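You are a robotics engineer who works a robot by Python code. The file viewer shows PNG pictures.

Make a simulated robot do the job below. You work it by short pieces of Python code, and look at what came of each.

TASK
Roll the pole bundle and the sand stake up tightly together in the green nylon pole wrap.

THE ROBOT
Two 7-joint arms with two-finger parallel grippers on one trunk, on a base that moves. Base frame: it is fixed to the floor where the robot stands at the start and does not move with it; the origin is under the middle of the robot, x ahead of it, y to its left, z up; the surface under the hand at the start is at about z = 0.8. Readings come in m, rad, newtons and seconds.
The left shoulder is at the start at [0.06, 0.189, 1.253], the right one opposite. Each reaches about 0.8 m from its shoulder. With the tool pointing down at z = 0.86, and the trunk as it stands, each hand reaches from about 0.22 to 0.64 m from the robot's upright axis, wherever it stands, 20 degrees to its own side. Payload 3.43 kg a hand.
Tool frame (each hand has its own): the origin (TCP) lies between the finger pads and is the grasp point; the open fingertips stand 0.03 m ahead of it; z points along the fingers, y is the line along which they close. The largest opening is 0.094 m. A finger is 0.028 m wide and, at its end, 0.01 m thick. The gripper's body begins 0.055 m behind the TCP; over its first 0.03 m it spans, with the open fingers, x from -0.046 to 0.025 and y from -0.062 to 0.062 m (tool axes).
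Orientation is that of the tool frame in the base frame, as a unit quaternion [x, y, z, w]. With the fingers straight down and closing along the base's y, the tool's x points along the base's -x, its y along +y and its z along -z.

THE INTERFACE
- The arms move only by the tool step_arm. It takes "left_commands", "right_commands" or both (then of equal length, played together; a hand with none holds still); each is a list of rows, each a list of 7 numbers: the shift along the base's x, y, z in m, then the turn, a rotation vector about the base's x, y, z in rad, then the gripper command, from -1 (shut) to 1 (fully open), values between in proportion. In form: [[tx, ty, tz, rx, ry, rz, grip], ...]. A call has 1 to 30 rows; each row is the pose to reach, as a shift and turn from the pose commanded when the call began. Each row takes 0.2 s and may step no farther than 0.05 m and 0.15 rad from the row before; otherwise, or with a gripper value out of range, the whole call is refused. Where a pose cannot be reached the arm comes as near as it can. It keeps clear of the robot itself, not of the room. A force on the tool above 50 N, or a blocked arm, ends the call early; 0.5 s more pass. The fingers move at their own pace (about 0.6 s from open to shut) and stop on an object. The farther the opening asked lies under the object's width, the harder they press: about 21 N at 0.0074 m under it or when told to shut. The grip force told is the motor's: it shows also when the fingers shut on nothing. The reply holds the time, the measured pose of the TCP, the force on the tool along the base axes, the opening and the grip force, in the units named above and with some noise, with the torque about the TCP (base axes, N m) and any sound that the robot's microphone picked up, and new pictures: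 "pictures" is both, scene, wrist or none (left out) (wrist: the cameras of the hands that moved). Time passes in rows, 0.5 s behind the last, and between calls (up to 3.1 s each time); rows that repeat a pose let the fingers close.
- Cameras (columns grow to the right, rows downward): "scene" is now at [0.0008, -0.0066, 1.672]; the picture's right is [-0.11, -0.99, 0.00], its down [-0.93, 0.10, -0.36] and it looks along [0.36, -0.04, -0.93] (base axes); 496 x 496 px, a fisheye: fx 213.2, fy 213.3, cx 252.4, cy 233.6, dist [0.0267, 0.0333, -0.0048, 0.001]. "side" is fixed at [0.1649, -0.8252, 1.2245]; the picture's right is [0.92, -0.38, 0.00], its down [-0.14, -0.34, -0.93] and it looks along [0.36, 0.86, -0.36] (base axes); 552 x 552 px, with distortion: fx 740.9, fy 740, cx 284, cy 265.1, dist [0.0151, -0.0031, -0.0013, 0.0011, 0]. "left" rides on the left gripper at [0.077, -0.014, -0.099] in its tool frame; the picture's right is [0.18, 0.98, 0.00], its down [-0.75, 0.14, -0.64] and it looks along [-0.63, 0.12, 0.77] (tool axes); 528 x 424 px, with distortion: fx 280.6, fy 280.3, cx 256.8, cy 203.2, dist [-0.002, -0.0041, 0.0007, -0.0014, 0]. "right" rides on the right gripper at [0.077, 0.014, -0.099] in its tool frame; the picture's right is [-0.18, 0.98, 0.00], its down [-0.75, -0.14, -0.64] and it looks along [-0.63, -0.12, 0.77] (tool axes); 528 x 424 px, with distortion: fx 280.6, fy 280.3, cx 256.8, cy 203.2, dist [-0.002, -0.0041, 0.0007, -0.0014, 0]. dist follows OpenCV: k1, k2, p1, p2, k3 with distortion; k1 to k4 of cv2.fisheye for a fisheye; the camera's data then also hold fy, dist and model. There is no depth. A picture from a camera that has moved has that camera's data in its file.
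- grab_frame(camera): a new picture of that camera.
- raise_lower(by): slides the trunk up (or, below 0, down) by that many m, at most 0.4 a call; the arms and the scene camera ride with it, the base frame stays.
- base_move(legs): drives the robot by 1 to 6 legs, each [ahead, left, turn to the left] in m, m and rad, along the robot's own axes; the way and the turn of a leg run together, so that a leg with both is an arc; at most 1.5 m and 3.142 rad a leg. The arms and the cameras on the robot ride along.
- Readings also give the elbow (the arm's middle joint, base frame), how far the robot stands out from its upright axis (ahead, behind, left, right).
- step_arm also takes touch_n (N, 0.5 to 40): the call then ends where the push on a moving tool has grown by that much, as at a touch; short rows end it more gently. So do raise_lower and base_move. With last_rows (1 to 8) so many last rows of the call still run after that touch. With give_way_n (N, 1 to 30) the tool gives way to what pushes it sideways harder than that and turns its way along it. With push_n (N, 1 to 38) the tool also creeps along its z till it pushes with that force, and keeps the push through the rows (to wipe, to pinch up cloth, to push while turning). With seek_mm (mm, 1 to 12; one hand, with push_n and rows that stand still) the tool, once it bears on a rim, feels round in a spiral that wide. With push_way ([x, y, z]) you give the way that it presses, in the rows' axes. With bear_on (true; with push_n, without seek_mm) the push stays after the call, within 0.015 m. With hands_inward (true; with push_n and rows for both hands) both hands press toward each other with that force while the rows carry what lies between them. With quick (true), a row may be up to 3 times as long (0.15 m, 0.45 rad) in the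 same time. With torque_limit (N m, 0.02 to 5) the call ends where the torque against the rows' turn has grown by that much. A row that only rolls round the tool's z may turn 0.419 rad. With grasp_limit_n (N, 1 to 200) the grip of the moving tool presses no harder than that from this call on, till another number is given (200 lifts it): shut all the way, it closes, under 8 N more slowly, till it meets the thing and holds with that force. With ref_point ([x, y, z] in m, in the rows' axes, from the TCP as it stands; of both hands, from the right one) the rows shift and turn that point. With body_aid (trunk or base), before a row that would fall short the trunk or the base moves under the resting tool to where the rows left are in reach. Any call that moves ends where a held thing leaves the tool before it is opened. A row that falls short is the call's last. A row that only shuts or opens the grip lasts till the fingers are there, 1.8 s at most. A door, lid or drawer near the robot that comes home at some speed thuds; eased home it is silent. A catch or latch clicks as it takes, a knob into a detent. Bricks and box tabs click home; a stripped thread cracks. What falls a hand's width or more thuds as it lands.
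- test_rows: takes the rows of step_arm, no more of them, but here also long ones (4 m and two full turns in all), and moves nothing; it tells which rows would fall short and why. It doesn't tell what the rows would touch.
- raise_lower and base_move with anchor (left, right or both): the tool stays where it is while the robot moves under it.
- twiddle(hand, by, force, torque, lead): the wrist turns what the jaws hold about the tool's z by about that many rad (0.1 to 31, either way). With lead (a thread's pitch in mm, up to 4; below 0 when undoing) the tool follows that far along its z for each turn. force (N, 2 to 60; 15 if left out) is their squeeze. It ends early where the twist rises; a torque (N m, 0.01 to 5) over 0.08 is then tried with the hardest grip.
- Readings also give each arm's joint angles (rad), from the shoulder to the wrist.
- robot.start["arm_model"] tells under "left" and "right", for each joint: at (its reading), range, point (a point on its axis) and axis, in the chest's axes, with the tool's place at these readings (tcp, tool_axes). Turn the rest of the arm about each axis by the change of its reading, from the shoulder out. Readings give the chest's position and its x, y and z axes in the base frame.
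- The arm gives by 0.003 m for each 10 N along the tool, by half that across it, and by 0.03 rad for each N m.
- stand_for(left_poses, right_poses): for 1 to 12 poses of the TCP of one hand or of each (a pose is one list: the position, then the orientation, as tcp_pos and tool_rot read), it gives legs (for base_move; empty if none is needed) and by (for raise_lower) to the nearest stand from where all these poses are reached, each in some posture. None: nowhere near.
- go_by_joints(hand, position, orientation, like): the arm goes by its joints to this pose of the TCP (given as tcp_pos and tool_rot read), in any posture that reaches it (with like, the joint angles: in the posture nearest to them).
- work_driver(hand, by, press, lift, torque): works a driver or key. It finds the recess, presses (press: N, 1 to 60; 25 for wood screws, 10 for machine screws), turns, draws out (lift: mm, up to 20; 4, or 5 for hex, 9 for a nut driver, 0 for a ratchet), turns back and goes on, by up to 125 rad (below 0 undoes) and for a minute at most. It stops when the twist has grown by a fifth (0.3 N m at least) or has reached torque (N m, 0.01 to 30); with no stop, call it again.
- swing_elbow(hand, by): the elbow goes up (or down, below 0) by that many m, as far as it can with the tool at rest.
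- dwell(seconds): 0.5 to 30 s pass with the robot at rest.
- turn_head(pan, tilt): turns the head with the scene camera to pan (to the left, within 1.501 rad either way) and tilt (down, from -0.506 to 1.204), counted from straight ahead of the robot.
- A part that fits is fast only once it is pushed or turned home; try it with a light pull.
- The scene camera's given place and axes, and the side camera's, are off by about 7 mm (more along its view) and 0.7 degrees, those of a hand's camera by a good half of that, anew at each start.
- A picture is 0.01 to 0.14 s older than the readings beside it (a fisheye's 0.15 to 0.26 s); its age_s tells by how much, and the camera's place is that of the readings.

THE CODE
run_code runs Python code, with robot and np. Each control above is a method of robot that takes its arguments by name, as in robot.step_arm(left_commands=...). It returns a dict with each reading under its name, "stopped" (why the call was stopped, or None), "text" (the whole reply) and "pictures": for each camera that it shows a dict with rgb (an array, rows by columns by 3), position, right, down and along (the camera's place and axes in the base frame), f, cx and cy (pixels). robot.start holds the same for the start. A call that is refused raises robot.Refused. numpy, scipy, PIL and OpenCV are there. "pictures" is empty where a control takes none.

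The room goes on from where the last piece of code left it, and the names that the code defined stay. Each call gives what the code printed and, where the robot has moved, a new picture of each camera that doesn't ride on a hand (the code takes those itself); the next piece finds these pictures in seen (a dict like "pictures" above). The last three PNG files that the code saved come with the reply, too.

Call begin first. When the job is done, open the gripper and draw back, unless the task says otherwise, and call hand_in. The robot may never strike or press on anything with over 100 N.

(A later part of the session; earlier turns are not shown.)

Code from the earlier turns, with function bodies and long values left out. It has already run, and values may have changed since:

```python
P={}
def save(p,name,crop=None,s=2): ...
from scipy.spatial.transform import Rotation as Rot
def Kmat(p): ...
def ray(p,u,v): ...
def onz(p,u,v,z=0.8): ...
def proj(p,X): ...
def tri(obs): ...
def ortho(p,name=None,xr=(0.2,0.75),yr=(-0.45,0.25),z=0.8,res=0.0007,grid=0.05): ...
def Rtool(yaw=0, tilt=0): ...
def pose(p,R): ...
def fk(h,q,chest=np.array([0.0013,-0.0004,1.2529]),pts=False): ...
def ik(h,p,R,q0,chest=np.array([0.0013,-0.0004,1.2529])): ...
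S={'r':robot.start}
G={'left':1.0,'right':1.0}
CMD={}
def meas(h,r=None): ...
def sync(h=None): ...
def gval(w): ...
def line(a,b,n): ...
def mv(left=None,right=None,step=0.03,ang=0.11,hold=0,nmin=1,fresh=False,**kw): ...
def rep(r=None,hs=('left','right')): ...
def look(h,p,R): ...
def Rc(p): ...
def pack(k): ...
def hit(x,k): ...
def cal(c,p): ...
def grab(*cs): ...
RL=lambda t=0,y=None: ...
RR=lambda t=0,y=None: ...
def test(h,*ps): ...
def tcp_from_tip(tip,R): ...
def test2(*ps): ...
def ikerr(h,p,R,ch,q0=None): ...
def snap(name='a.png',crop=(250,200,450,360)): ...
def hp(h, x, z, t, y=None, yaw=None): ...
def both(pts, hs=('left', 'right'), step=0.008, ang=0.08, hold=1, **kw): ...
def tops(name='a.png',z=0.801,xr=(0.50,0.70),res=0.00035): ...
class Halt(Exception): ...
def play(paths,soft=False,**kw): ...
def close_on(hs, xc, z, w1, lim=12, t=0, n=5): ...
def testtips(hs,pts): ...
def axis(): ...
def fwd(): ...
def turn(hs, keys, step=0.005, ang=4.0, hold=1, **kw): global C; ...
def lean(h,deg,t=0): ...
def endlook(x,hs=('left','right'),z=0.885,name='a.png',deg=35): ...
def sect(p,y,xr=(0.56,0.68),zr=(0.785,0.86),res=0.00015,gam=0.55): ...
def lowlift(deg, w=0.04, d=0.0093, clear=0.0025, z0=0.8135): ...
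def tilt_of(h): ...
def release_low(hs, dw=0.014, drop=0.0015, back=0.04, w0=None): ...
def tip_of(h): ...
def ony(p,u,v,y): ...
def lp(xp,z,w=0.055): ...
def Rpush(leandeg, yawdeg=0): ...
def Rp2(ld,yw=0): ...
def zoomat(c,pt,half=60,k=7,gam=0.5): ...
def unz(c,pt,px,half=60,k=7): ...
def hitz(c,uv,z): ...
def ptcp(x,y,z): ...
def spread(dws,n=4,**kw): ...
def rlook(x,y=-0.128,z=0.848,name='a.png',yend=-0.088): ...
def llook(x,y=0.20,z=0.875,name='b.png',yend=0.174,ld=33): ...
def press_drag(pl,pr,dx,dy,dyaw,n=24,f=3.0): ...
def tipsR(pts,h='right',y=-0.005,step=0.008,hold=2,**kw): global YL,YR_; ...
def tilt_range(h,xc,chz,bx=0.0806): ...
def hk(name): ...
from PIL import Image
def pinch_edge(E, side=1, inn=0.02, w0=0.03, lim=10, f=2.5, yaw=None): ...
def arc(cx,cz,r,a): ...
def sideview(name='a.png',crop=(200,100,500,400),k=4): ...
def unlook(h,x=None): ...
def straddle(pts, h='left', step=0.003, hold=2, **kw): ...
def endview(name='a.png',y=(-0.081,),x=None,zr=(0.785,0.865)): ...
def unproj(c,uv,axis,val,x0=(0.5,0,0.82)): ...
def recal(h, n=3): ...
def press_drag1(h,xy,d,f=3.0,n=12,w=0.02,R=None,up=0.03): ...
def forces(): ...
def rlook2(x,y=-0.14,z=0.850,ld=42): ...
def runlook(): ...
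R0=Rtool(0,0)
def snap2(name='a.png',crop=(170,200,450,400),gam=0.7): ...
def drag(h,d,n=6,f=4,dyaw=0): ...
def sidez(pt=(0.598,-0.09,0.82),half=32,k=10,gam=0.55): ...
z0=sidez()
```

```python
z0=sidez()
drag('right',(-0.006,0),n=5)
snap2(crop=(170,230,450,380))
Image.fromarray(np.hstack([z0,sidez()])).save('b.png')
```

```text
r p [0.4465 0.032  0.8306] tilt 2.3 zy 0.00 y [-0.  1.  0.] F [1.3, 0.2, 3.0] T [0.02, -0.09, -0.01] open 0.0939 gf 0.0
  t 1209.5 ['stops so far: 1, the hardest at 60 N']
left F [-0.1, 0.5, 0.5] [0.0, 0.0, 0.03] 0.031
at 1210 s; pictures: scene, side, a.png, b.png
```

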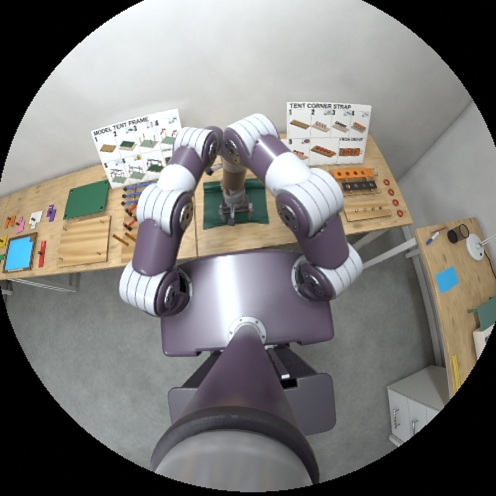

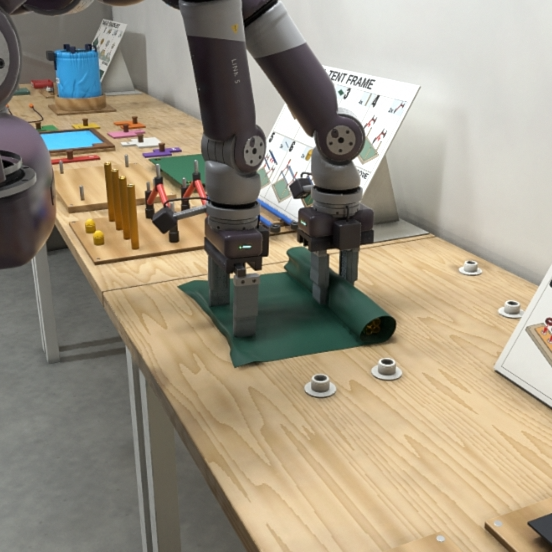

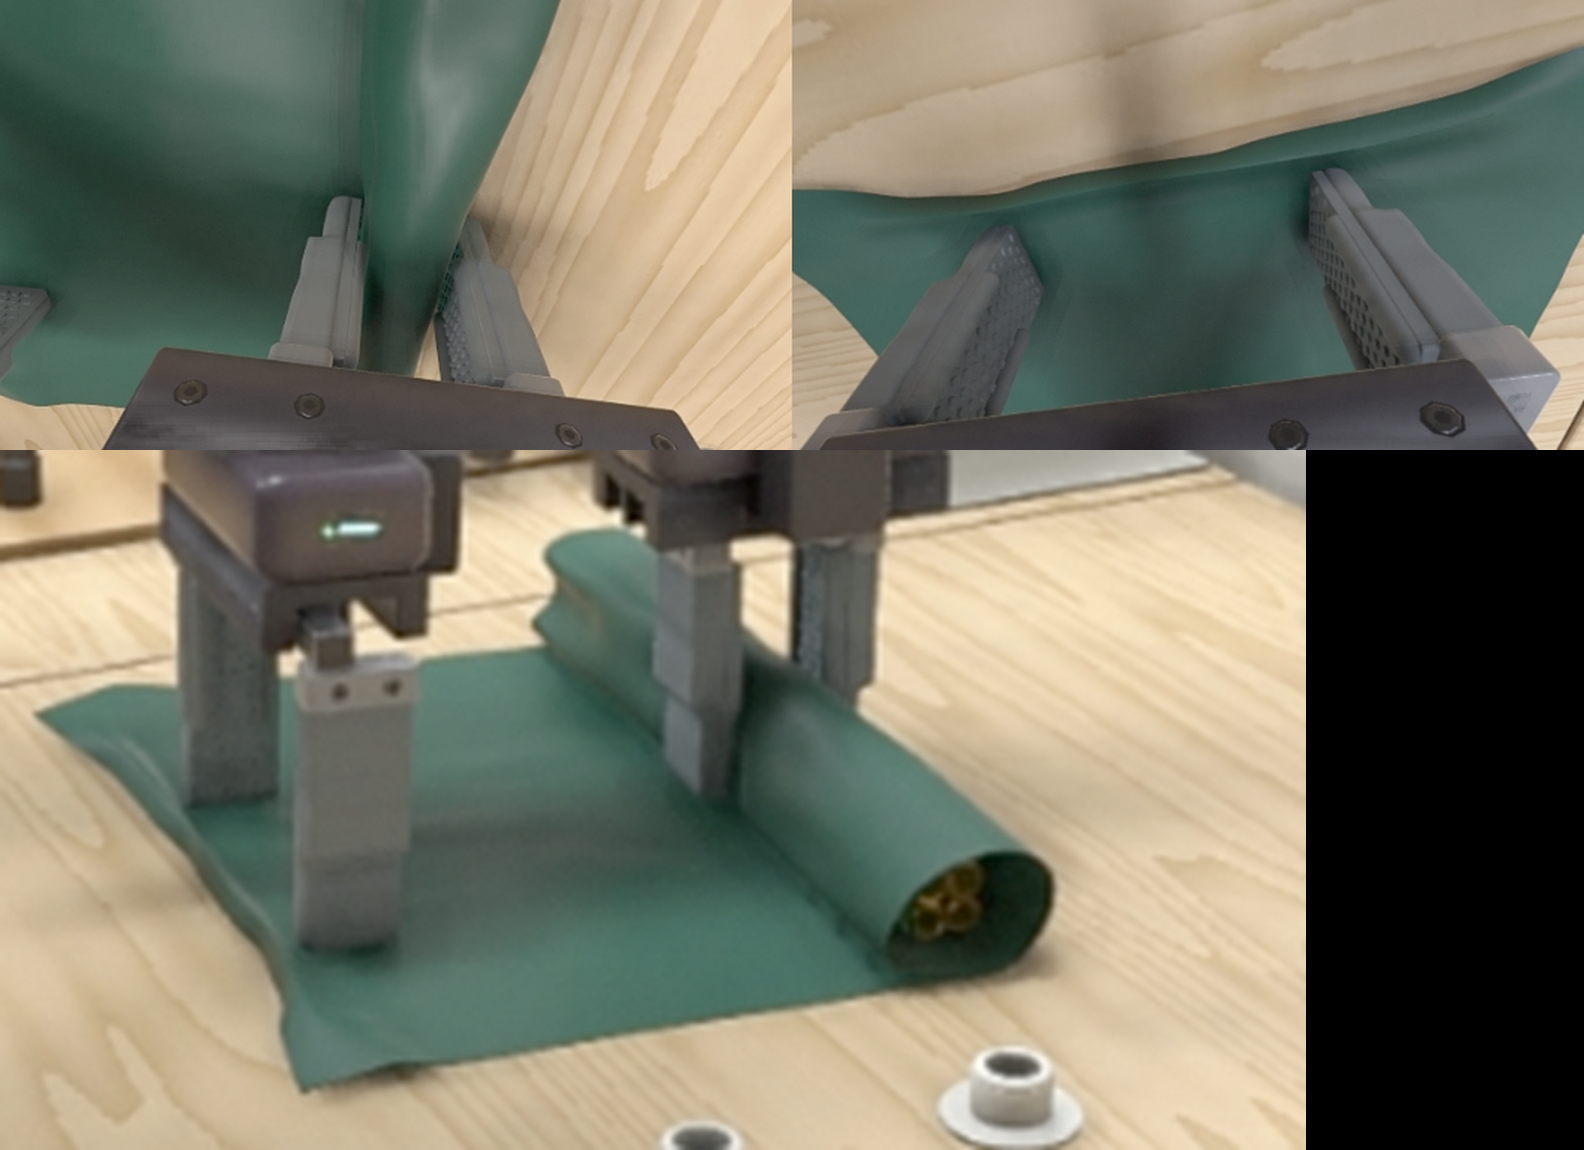

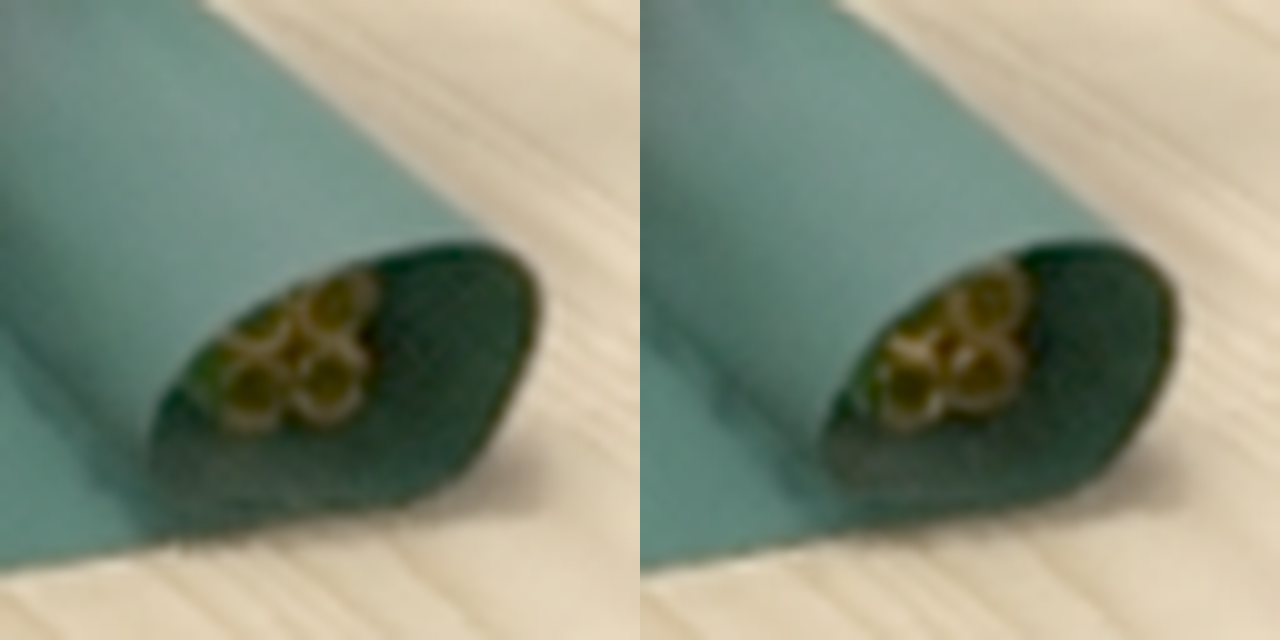

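```python
mv(right=(CMD['right'][0]+[0,0,0.03],None,None),step=0.006,verbose=False)
mv(right=([0.45,-0.08,0.915],R0,1),step=0.015,verbose=False)
mv(right=([0.46,-0.11,0.915],RR(0,0),1),step=0.015,ang=0.12,verbose=False)
recal('right',2)
rlook2(0.61)
endview('a.png',x=0.60)
Image.fromarray(sect(P['right'],-0.103,xr=(0.55,0.65),zr=(0.79,0.87),res=0.000125)).save('b.png')
```

```text
right bookkeeping off by [-0.0012  0.0006 -0.0015] [-0.24 -0.41 -0.08]
at 1225 s; pictures: scene, side, a.png, b.png
```

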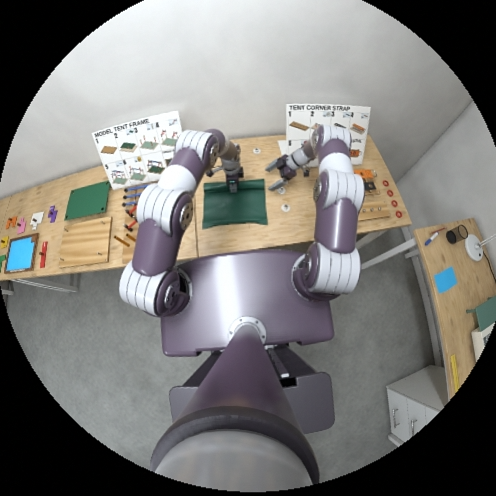

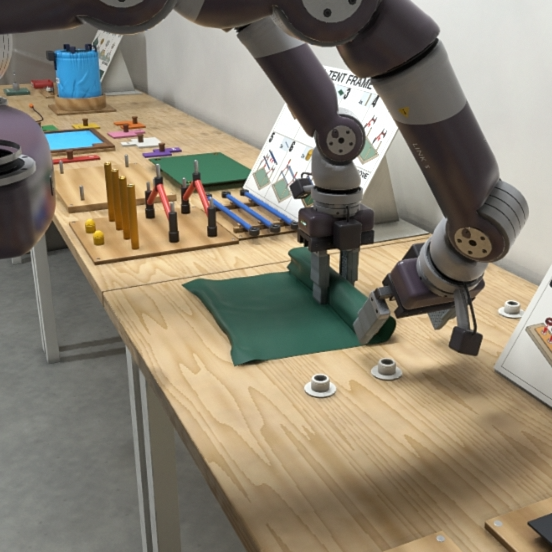

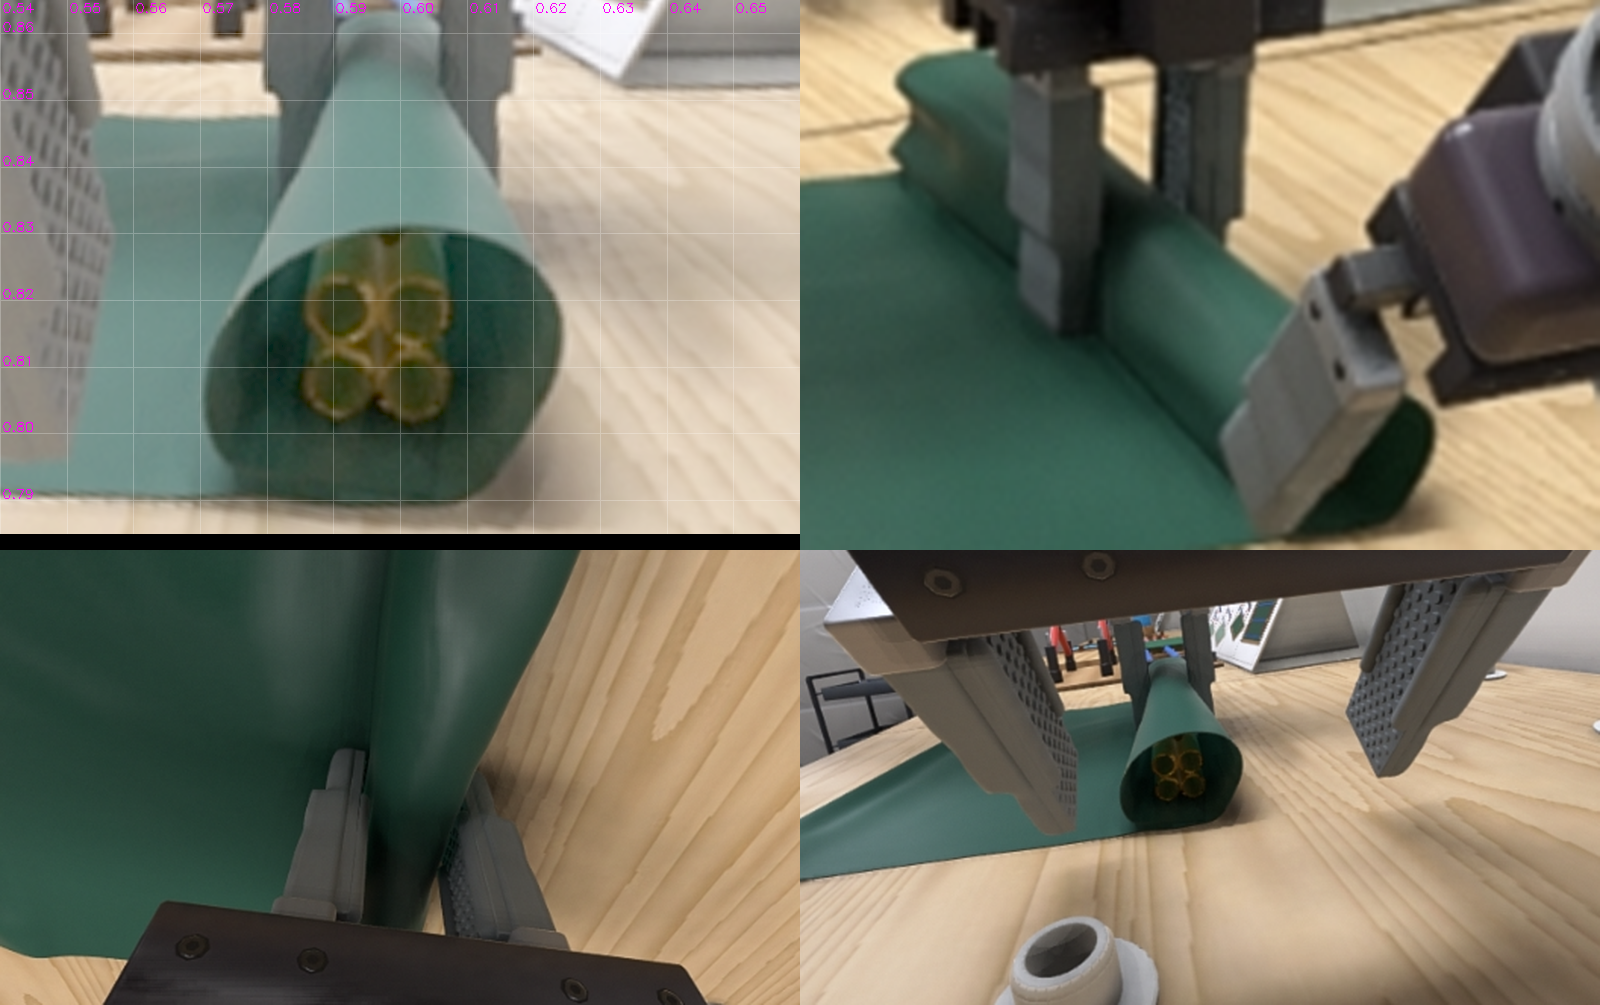

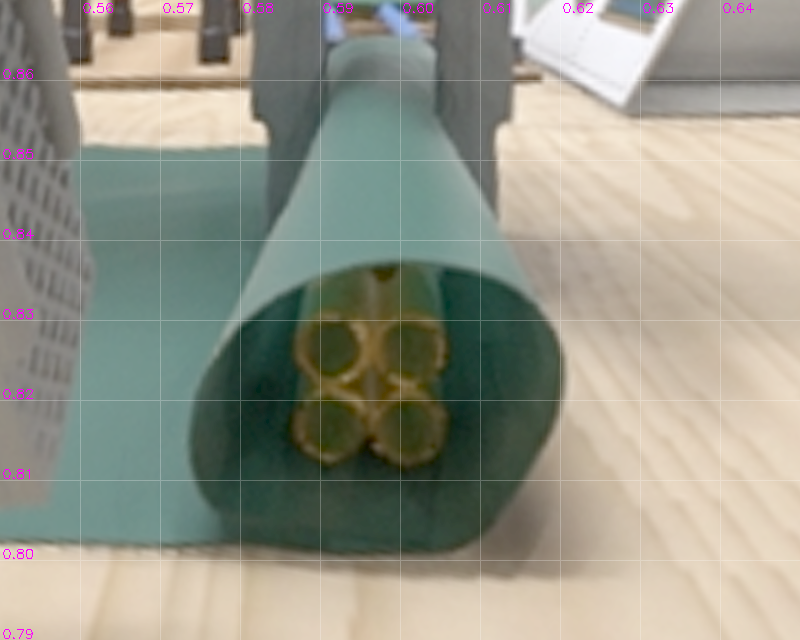

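```python
straddle([(-25,27,0.805),(-27,29,0.808)],step=0.002,hold=2,verbose=False)
straddle([(-27,29,0.87)],step=0.008,hold=0,verbose=False)
YAW=0
llook(0.615,y=0.205,z=0.88,name='b.png',yend=0.140)
endview('a.png',x=0.60)
Image.fromarray(np.hstack([zoomat('right',[0.597,-0.081,0.82],half=70,k=5),zoomat('left',[0.6,0.14,0.82],half=70,k=5)])).save('c.png')
```

```text
at 1236 s; pictures: scene, side, b.png, a.png, c.png
```

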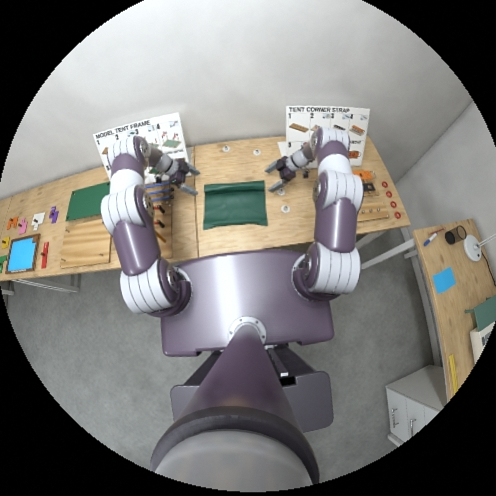

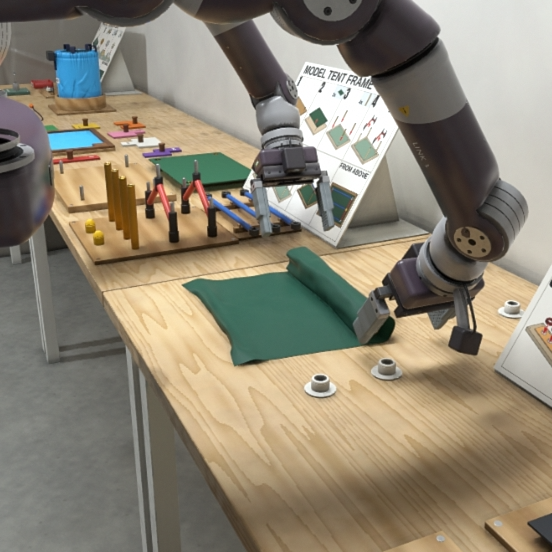

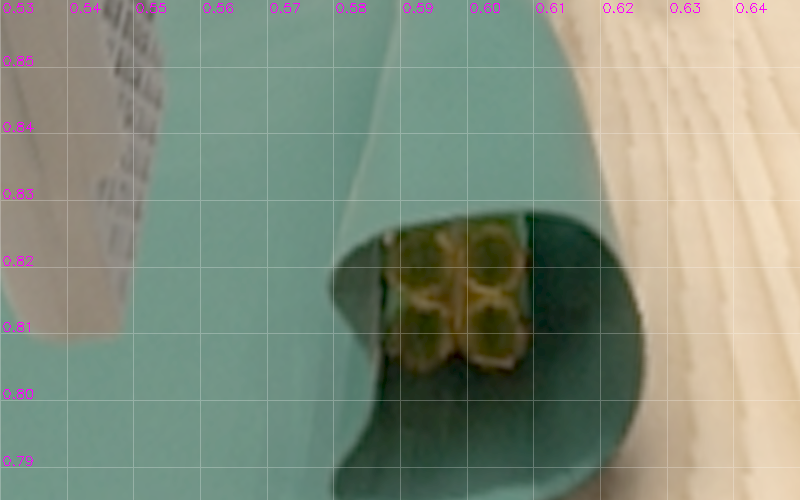

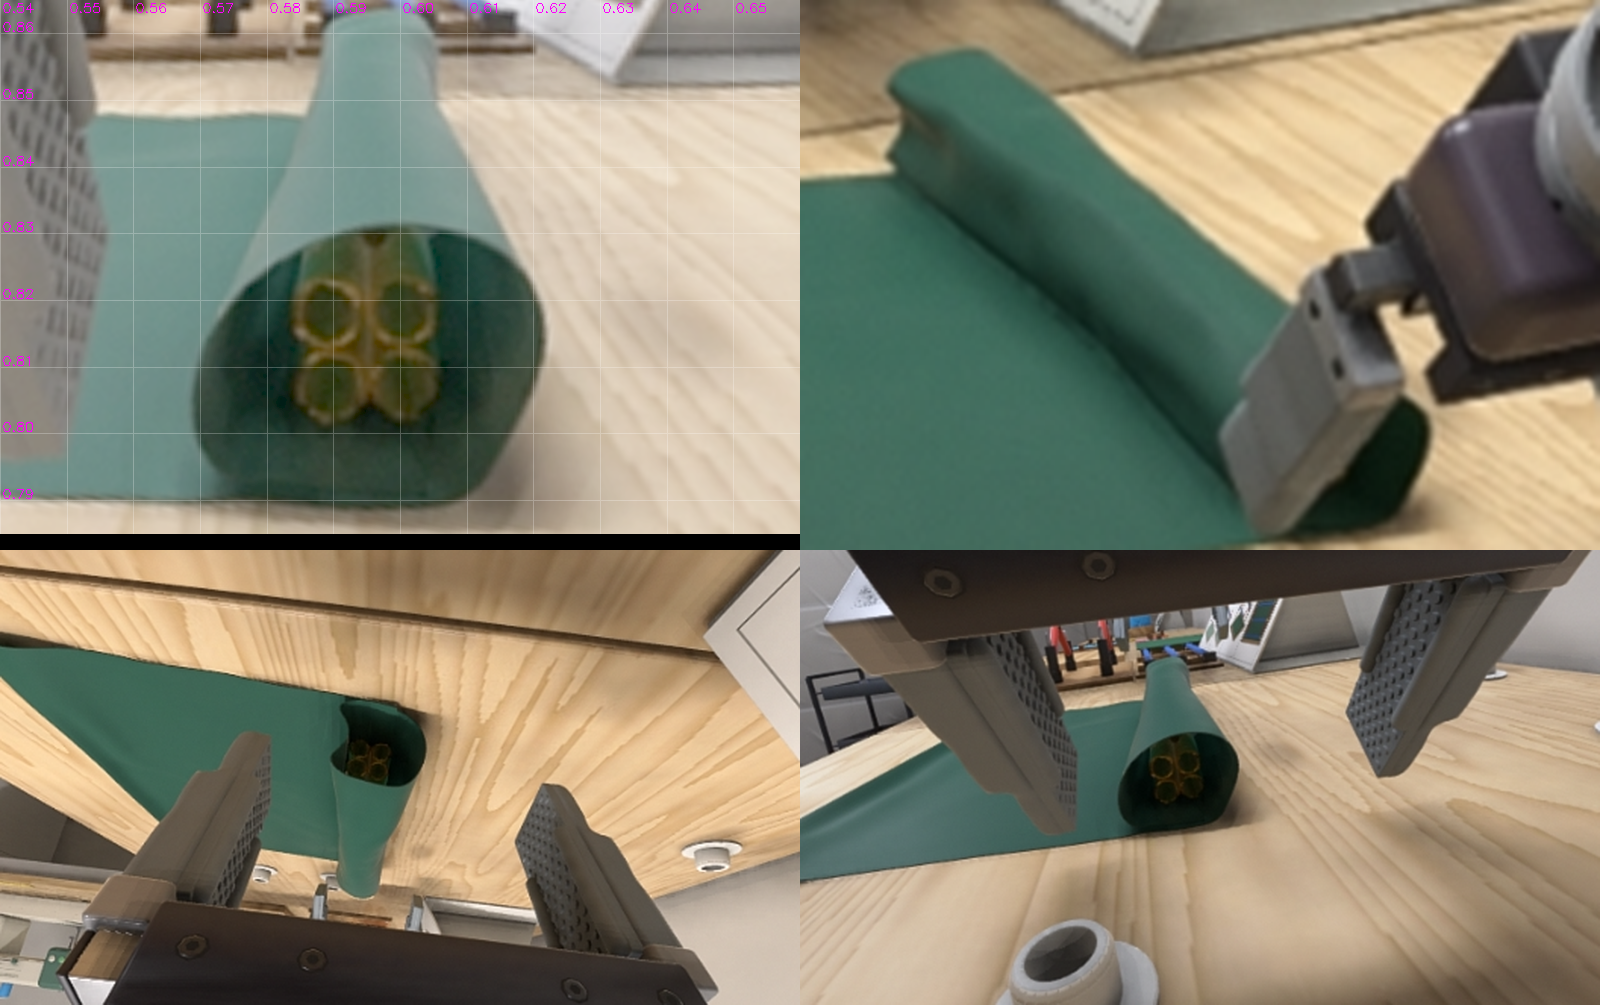

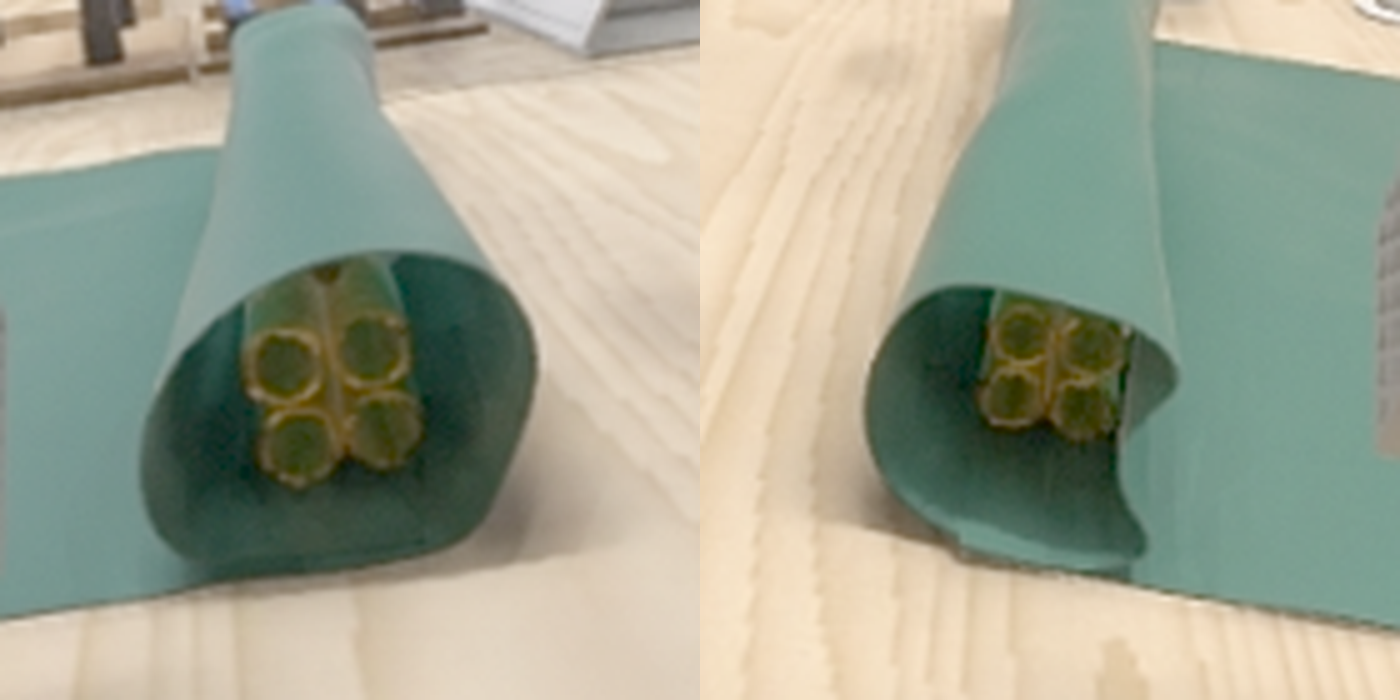

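```python
runlook(); unlook('left')
YAW=0; YL=0.095; YR_=-0.035
mv(left=([0.50,0.12,0.93],RL(),gval(0.05)),right=([0.50,-0.07,0.92],RR(),gval(0.05)),step=0.02,verbose=False)
both([(0.41,0.875,0,gval(0.06))],step=0.02,hold=3)
recal('left',2); recal('right',2)
grab('left','right')
tops('a.png',xr=(0.36,0.50),res=0.0003)
sideview('b.png',crop=(150,200,450,400))
```

```text
l p [0.4075 0.0965 0.9045] tilt 0.2 zy 0.00 y [ 1.    0.01 -0.  ] F [-0.2, 0.1, -1.2] T [-0.01, 0.01, 0.01] open 0.0601 gf 0.0
r p [ 0.4107 -0.0351  0.9063] tilt 0.3 zy -0.04 y [-1.    0.01  0.  ] F [0.4, 0.0, -0.6] T [0.04, -0.01, -0.02] open 0.0624 gf 0.1
  t 1247.7 ['stops so far: 1, the hardest at 60 N']
left bookkeeping off by [-0.0022  0.0015 -0.0005] [0.08 0.08 0.32]
right bookkeeping off by [0.0008 0.0003 0.001 ] [-2.51  0.24 -0.32]
at 1250 s; pictures: scene, side, a.png, b.png
```

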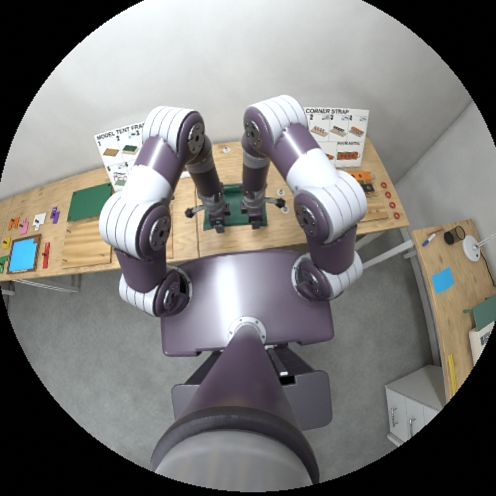

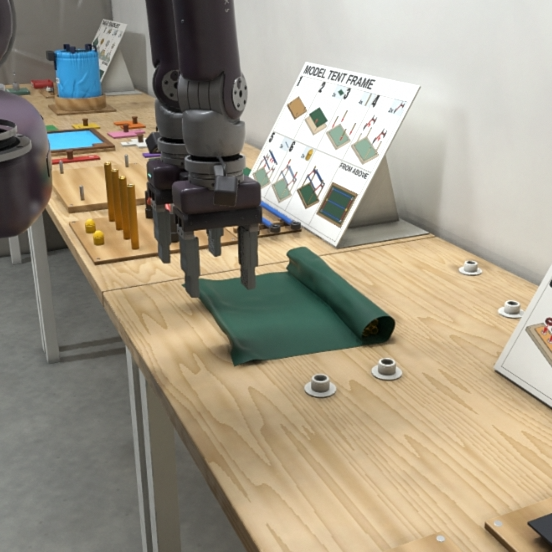

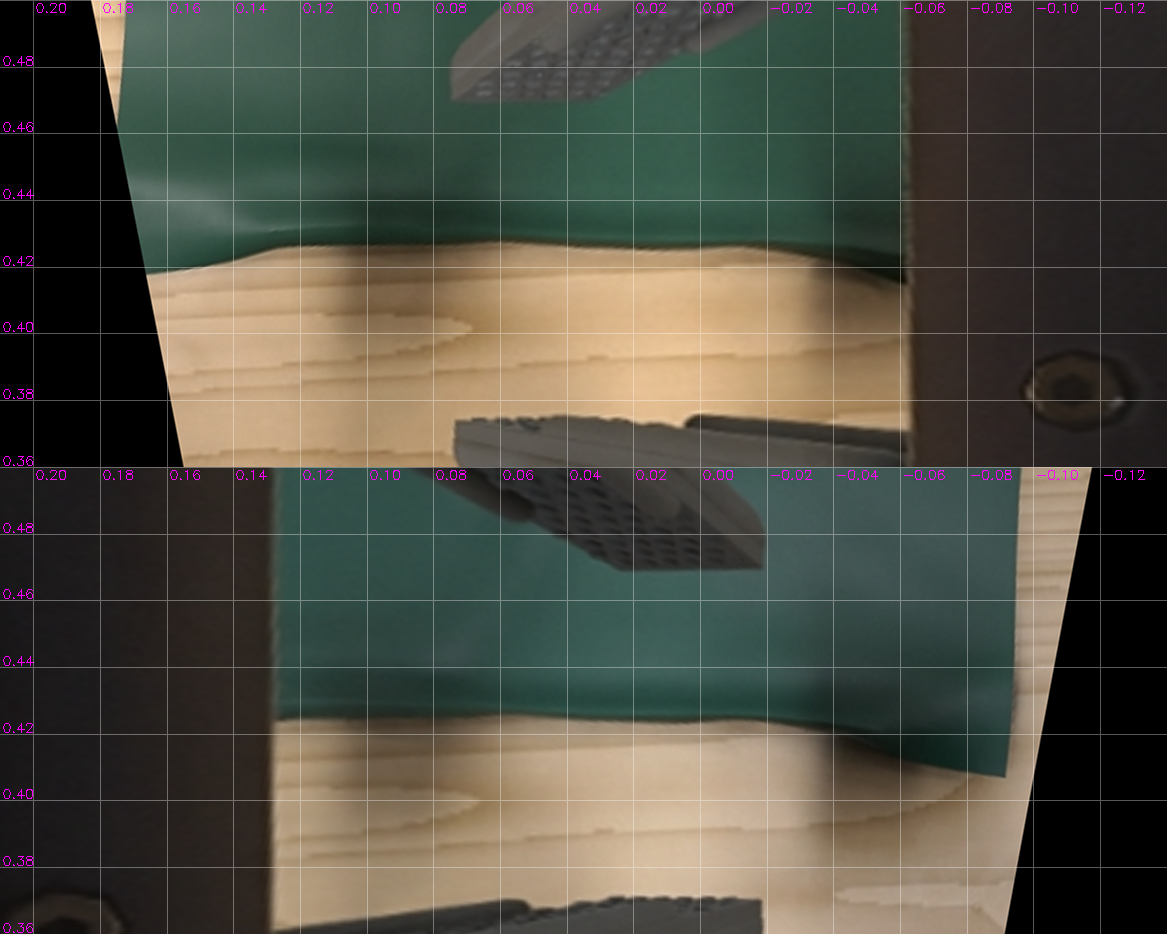

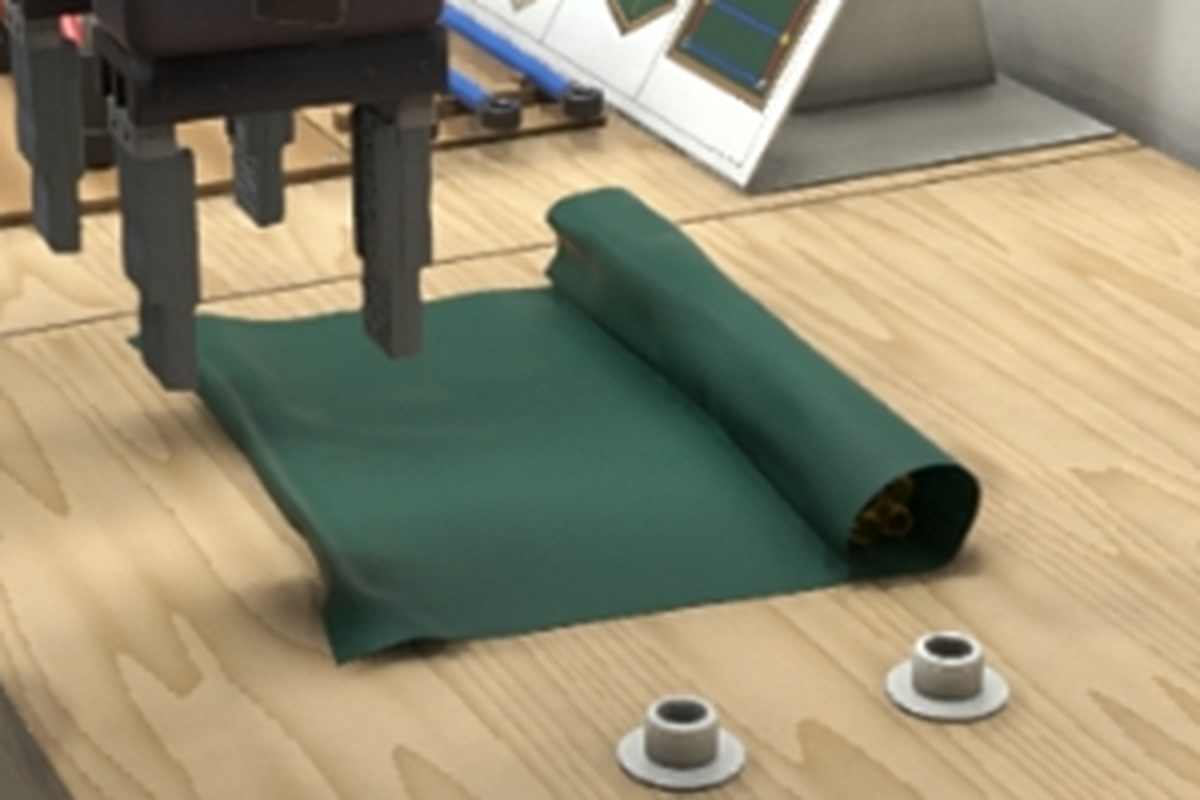

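```python
YAW=-1.0
pinch_edge({'left':(0.425,0.100),'right':(0.421,-0.026)},inn=0.016,w0=0.032,lim=8,yaw=-1.0)
xl=CMD['left'][0]; xr=CMD['right'][0]; print(xl,xr)
YL=xl[1]-0.001; YR_=xr[1]+0.001
both([(0.443,0.815,0,-1),(*arc(0.585,0.803,0.141,160),0,-1)],step=0.005,ang=0.02,hold=1)
snap2(crop=(150,180,450,400))
```

```text
l p [0.4414 0.0998 0.8314] tilt 0.6 zy 0.00 y [ 1.   -0.02 -0.01] F [-0.1, -0.6, 2.4] T [0.0, -0.02, 0.0] open 0.0019 gf 11.9
r p [ 0.4353 -0.0255  0.831 ] tilt -0.3 zy -0.00 y [-1.    0.01 -0.01] F [-0.2, 1.0, 1.5] T [0.02, 0.01, -0.02] open 0.002 gf 9.4
  t 1257.3 ['stops so far: 1, the hardest at 60 N']
[0.4414 0.0998 0.8314] [ 0.4353 -0.0255  0.831 ]
l p [0.4547 0.099  0.8808] tilt -0.5 zy -0.00 y [ 1.   -0.01  0.01] F [0.0, 0.0, -0.2] T [0.05, 0.01, -0.01] open 0.0019 gf 11.0
r p [ 0.452  -0.0247  0.8804] tilt 0.1 zy -0.00 y [-1.    0.02  0.  ] F [0.3, -0.1, -0.3] T [-0.01, -0.01, 0.0] open 0.0019 gf 9.3
  t 1260.2 ['stops so far: 1, the hardest at 60 N']
at 1260 s; pictures: scene, side, a.png
```

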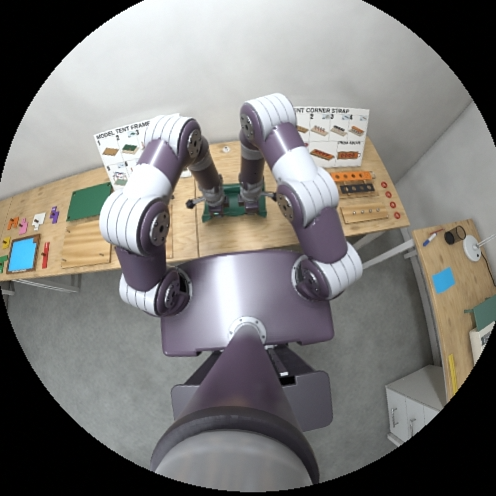

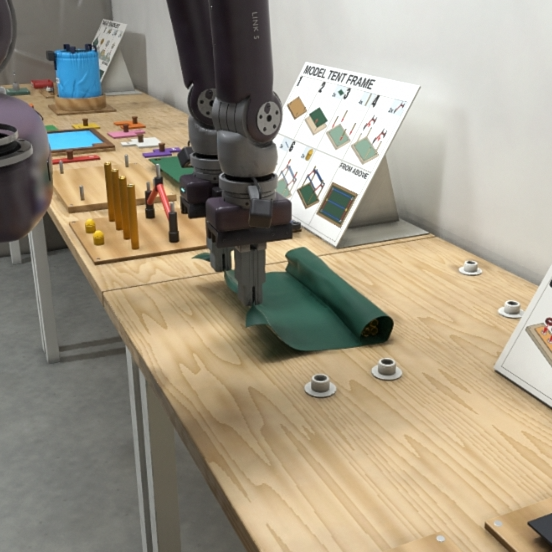

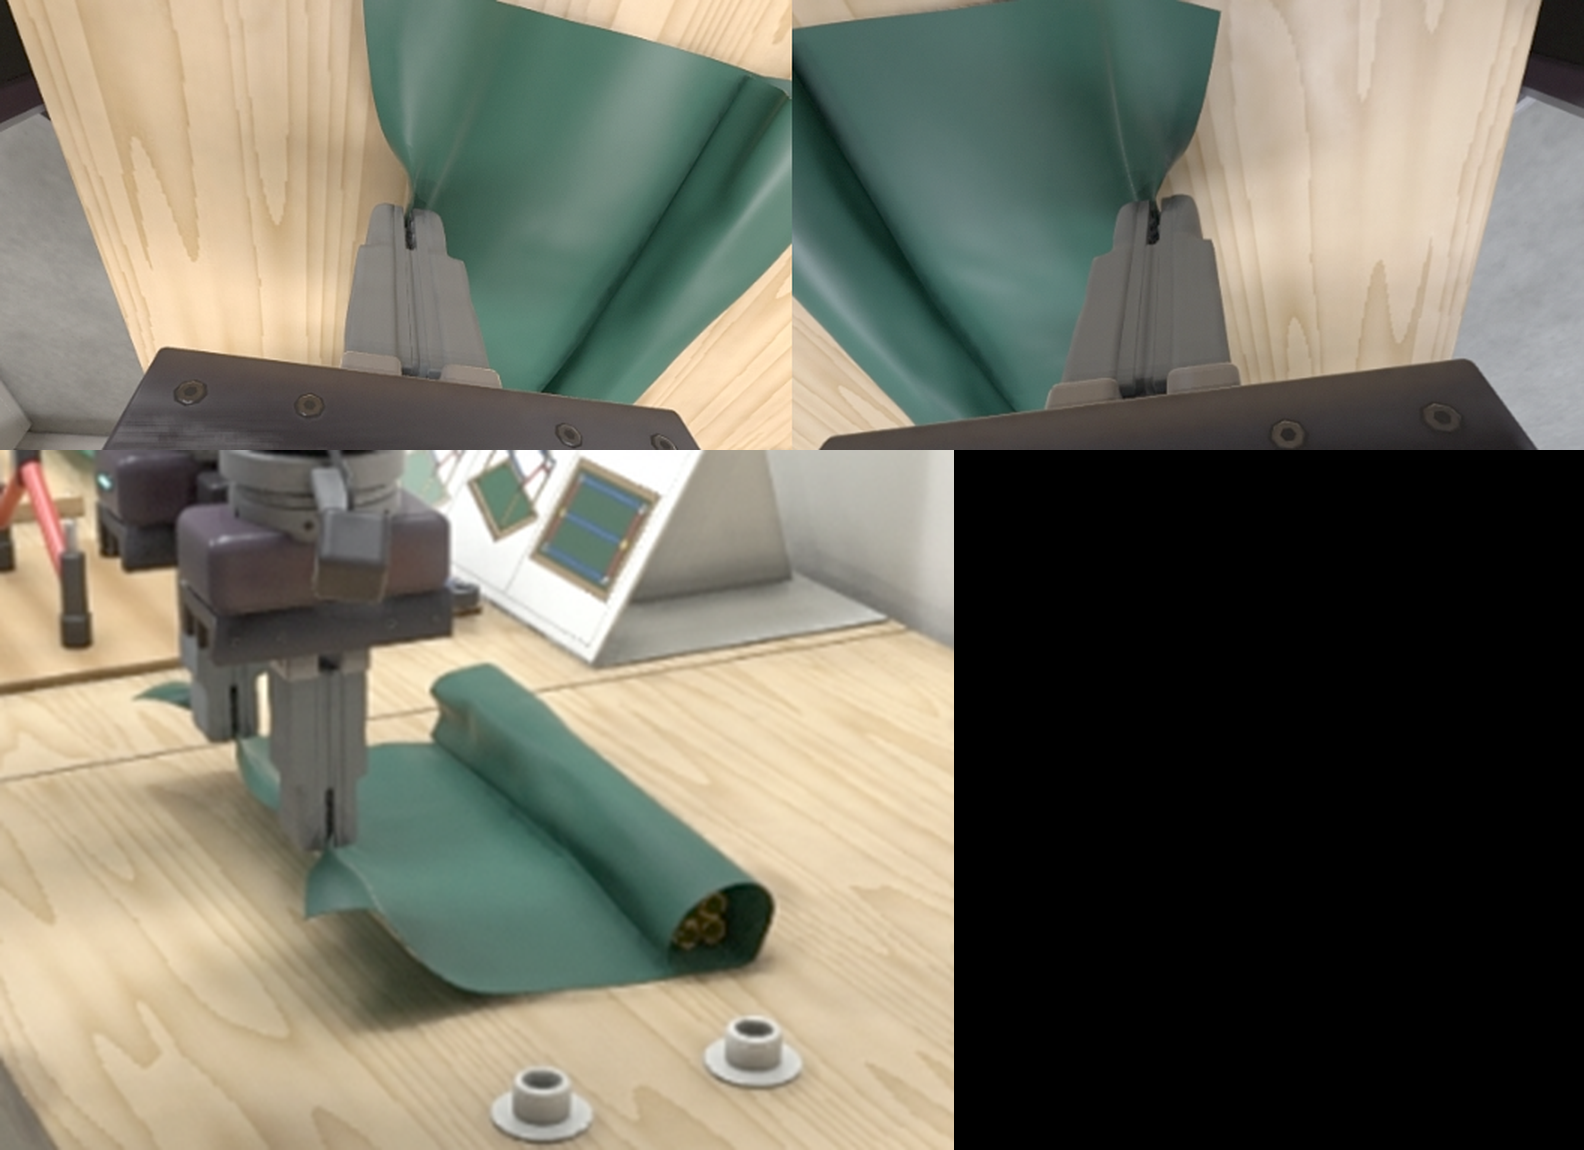

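```python
YL-=0.005; YR_-=0.005
both([(*arc(0.585,0.803,0.141,140),0,-1),(*arc(0.585,0.803,0.140,120),0,-1),(*arc(0.585,0.803,0.139,105),0,-1),(0.58,0.941,0,-1)],step=0.006,ang=0.02,hold=1,verbose=False)
both([(*arc(0.587,0.838,0.102,75),-3,-1),(*arc(0.587,0.838,0.101,58),-7,-1)],step=0.005,ang=0.014,hold=2)
sideview(crop=(240,150,480,380),k=5)
```

```text
l p [0.6382 0.0933 0.9525] tilt -7.3 zy -0.00 y [ 0.99 -0.02  0.13] F [-0.1, -0.1, -0.2] T [0.0, 0.03, 0.03] open 0.0019 gf 11.2
r p [ 0.6354 -0.0299  0.9534] tilt -6.7 zy -0.00 y [-0.99  0.01 -0.12] F [0.3, 0.3, -0.4] T [0.02, 0.0, -0.02] open 0.0019 gf 8.9
  t 1270.8 ['stops so far: 1, the hardest at 60 N']
at 1271 s; pictures: scene, side, a.png
```

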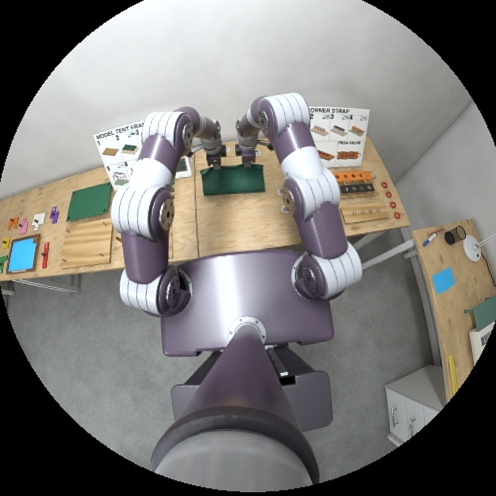

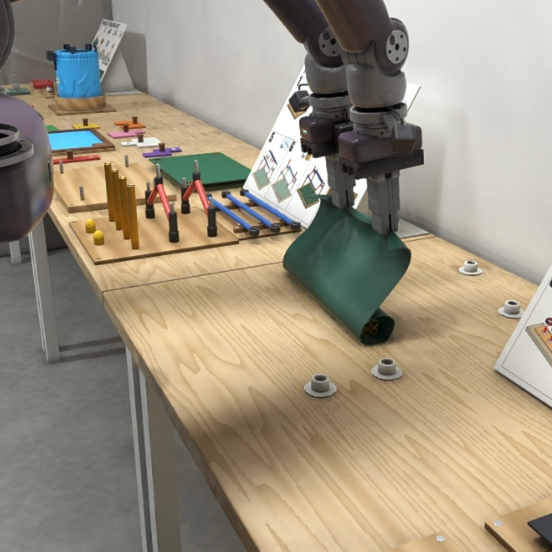

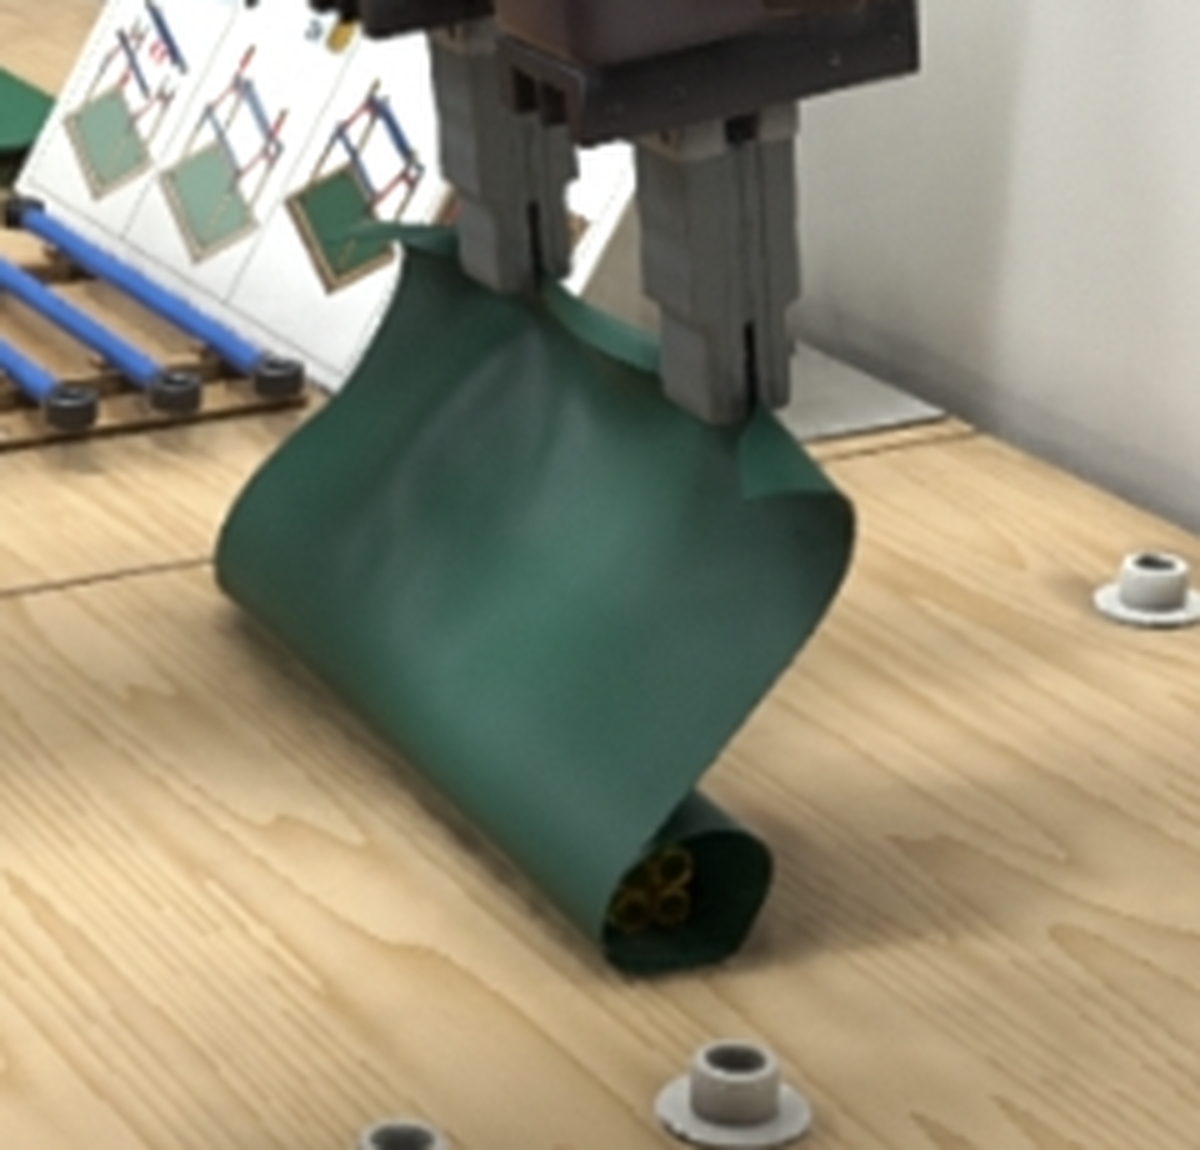

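```python
both([(*arc(0.587,0.838,0.101,40),-10,-1),(*arc(0.587,0.838,0.101,20),-11,-1),(*arc(0.587,0.838,0.100,0),-11,-1),(0.684,0.818,-11,-1)],step=0.005,ang=0.014,hold=2)
sideview(crop=(250,190,490,380),k=5)
```

```text
l p [0.679  0.0936 0.8456] tilt -11.4 zy -0.01 y [ 0.98 -0.01  0.2 ] F [1.2, 0.3, 0.2] T [0.0, -0.01, 0.02] open 0.0019 gf 11.4
r p [ 0.6772 -0.0294  0.8462] tilt -10.6 zy -0.01 y [-0.98  0.02 -0.18] F [-1.0, 0.4, 0.0] T [-0.02, 0.02, -0.01] open 0.0019 gf 9.1
  t 1276.5 ['stops so far: 1, the hardest at 60 N']
at 1277 s; pictures: scene, side, a.png
```

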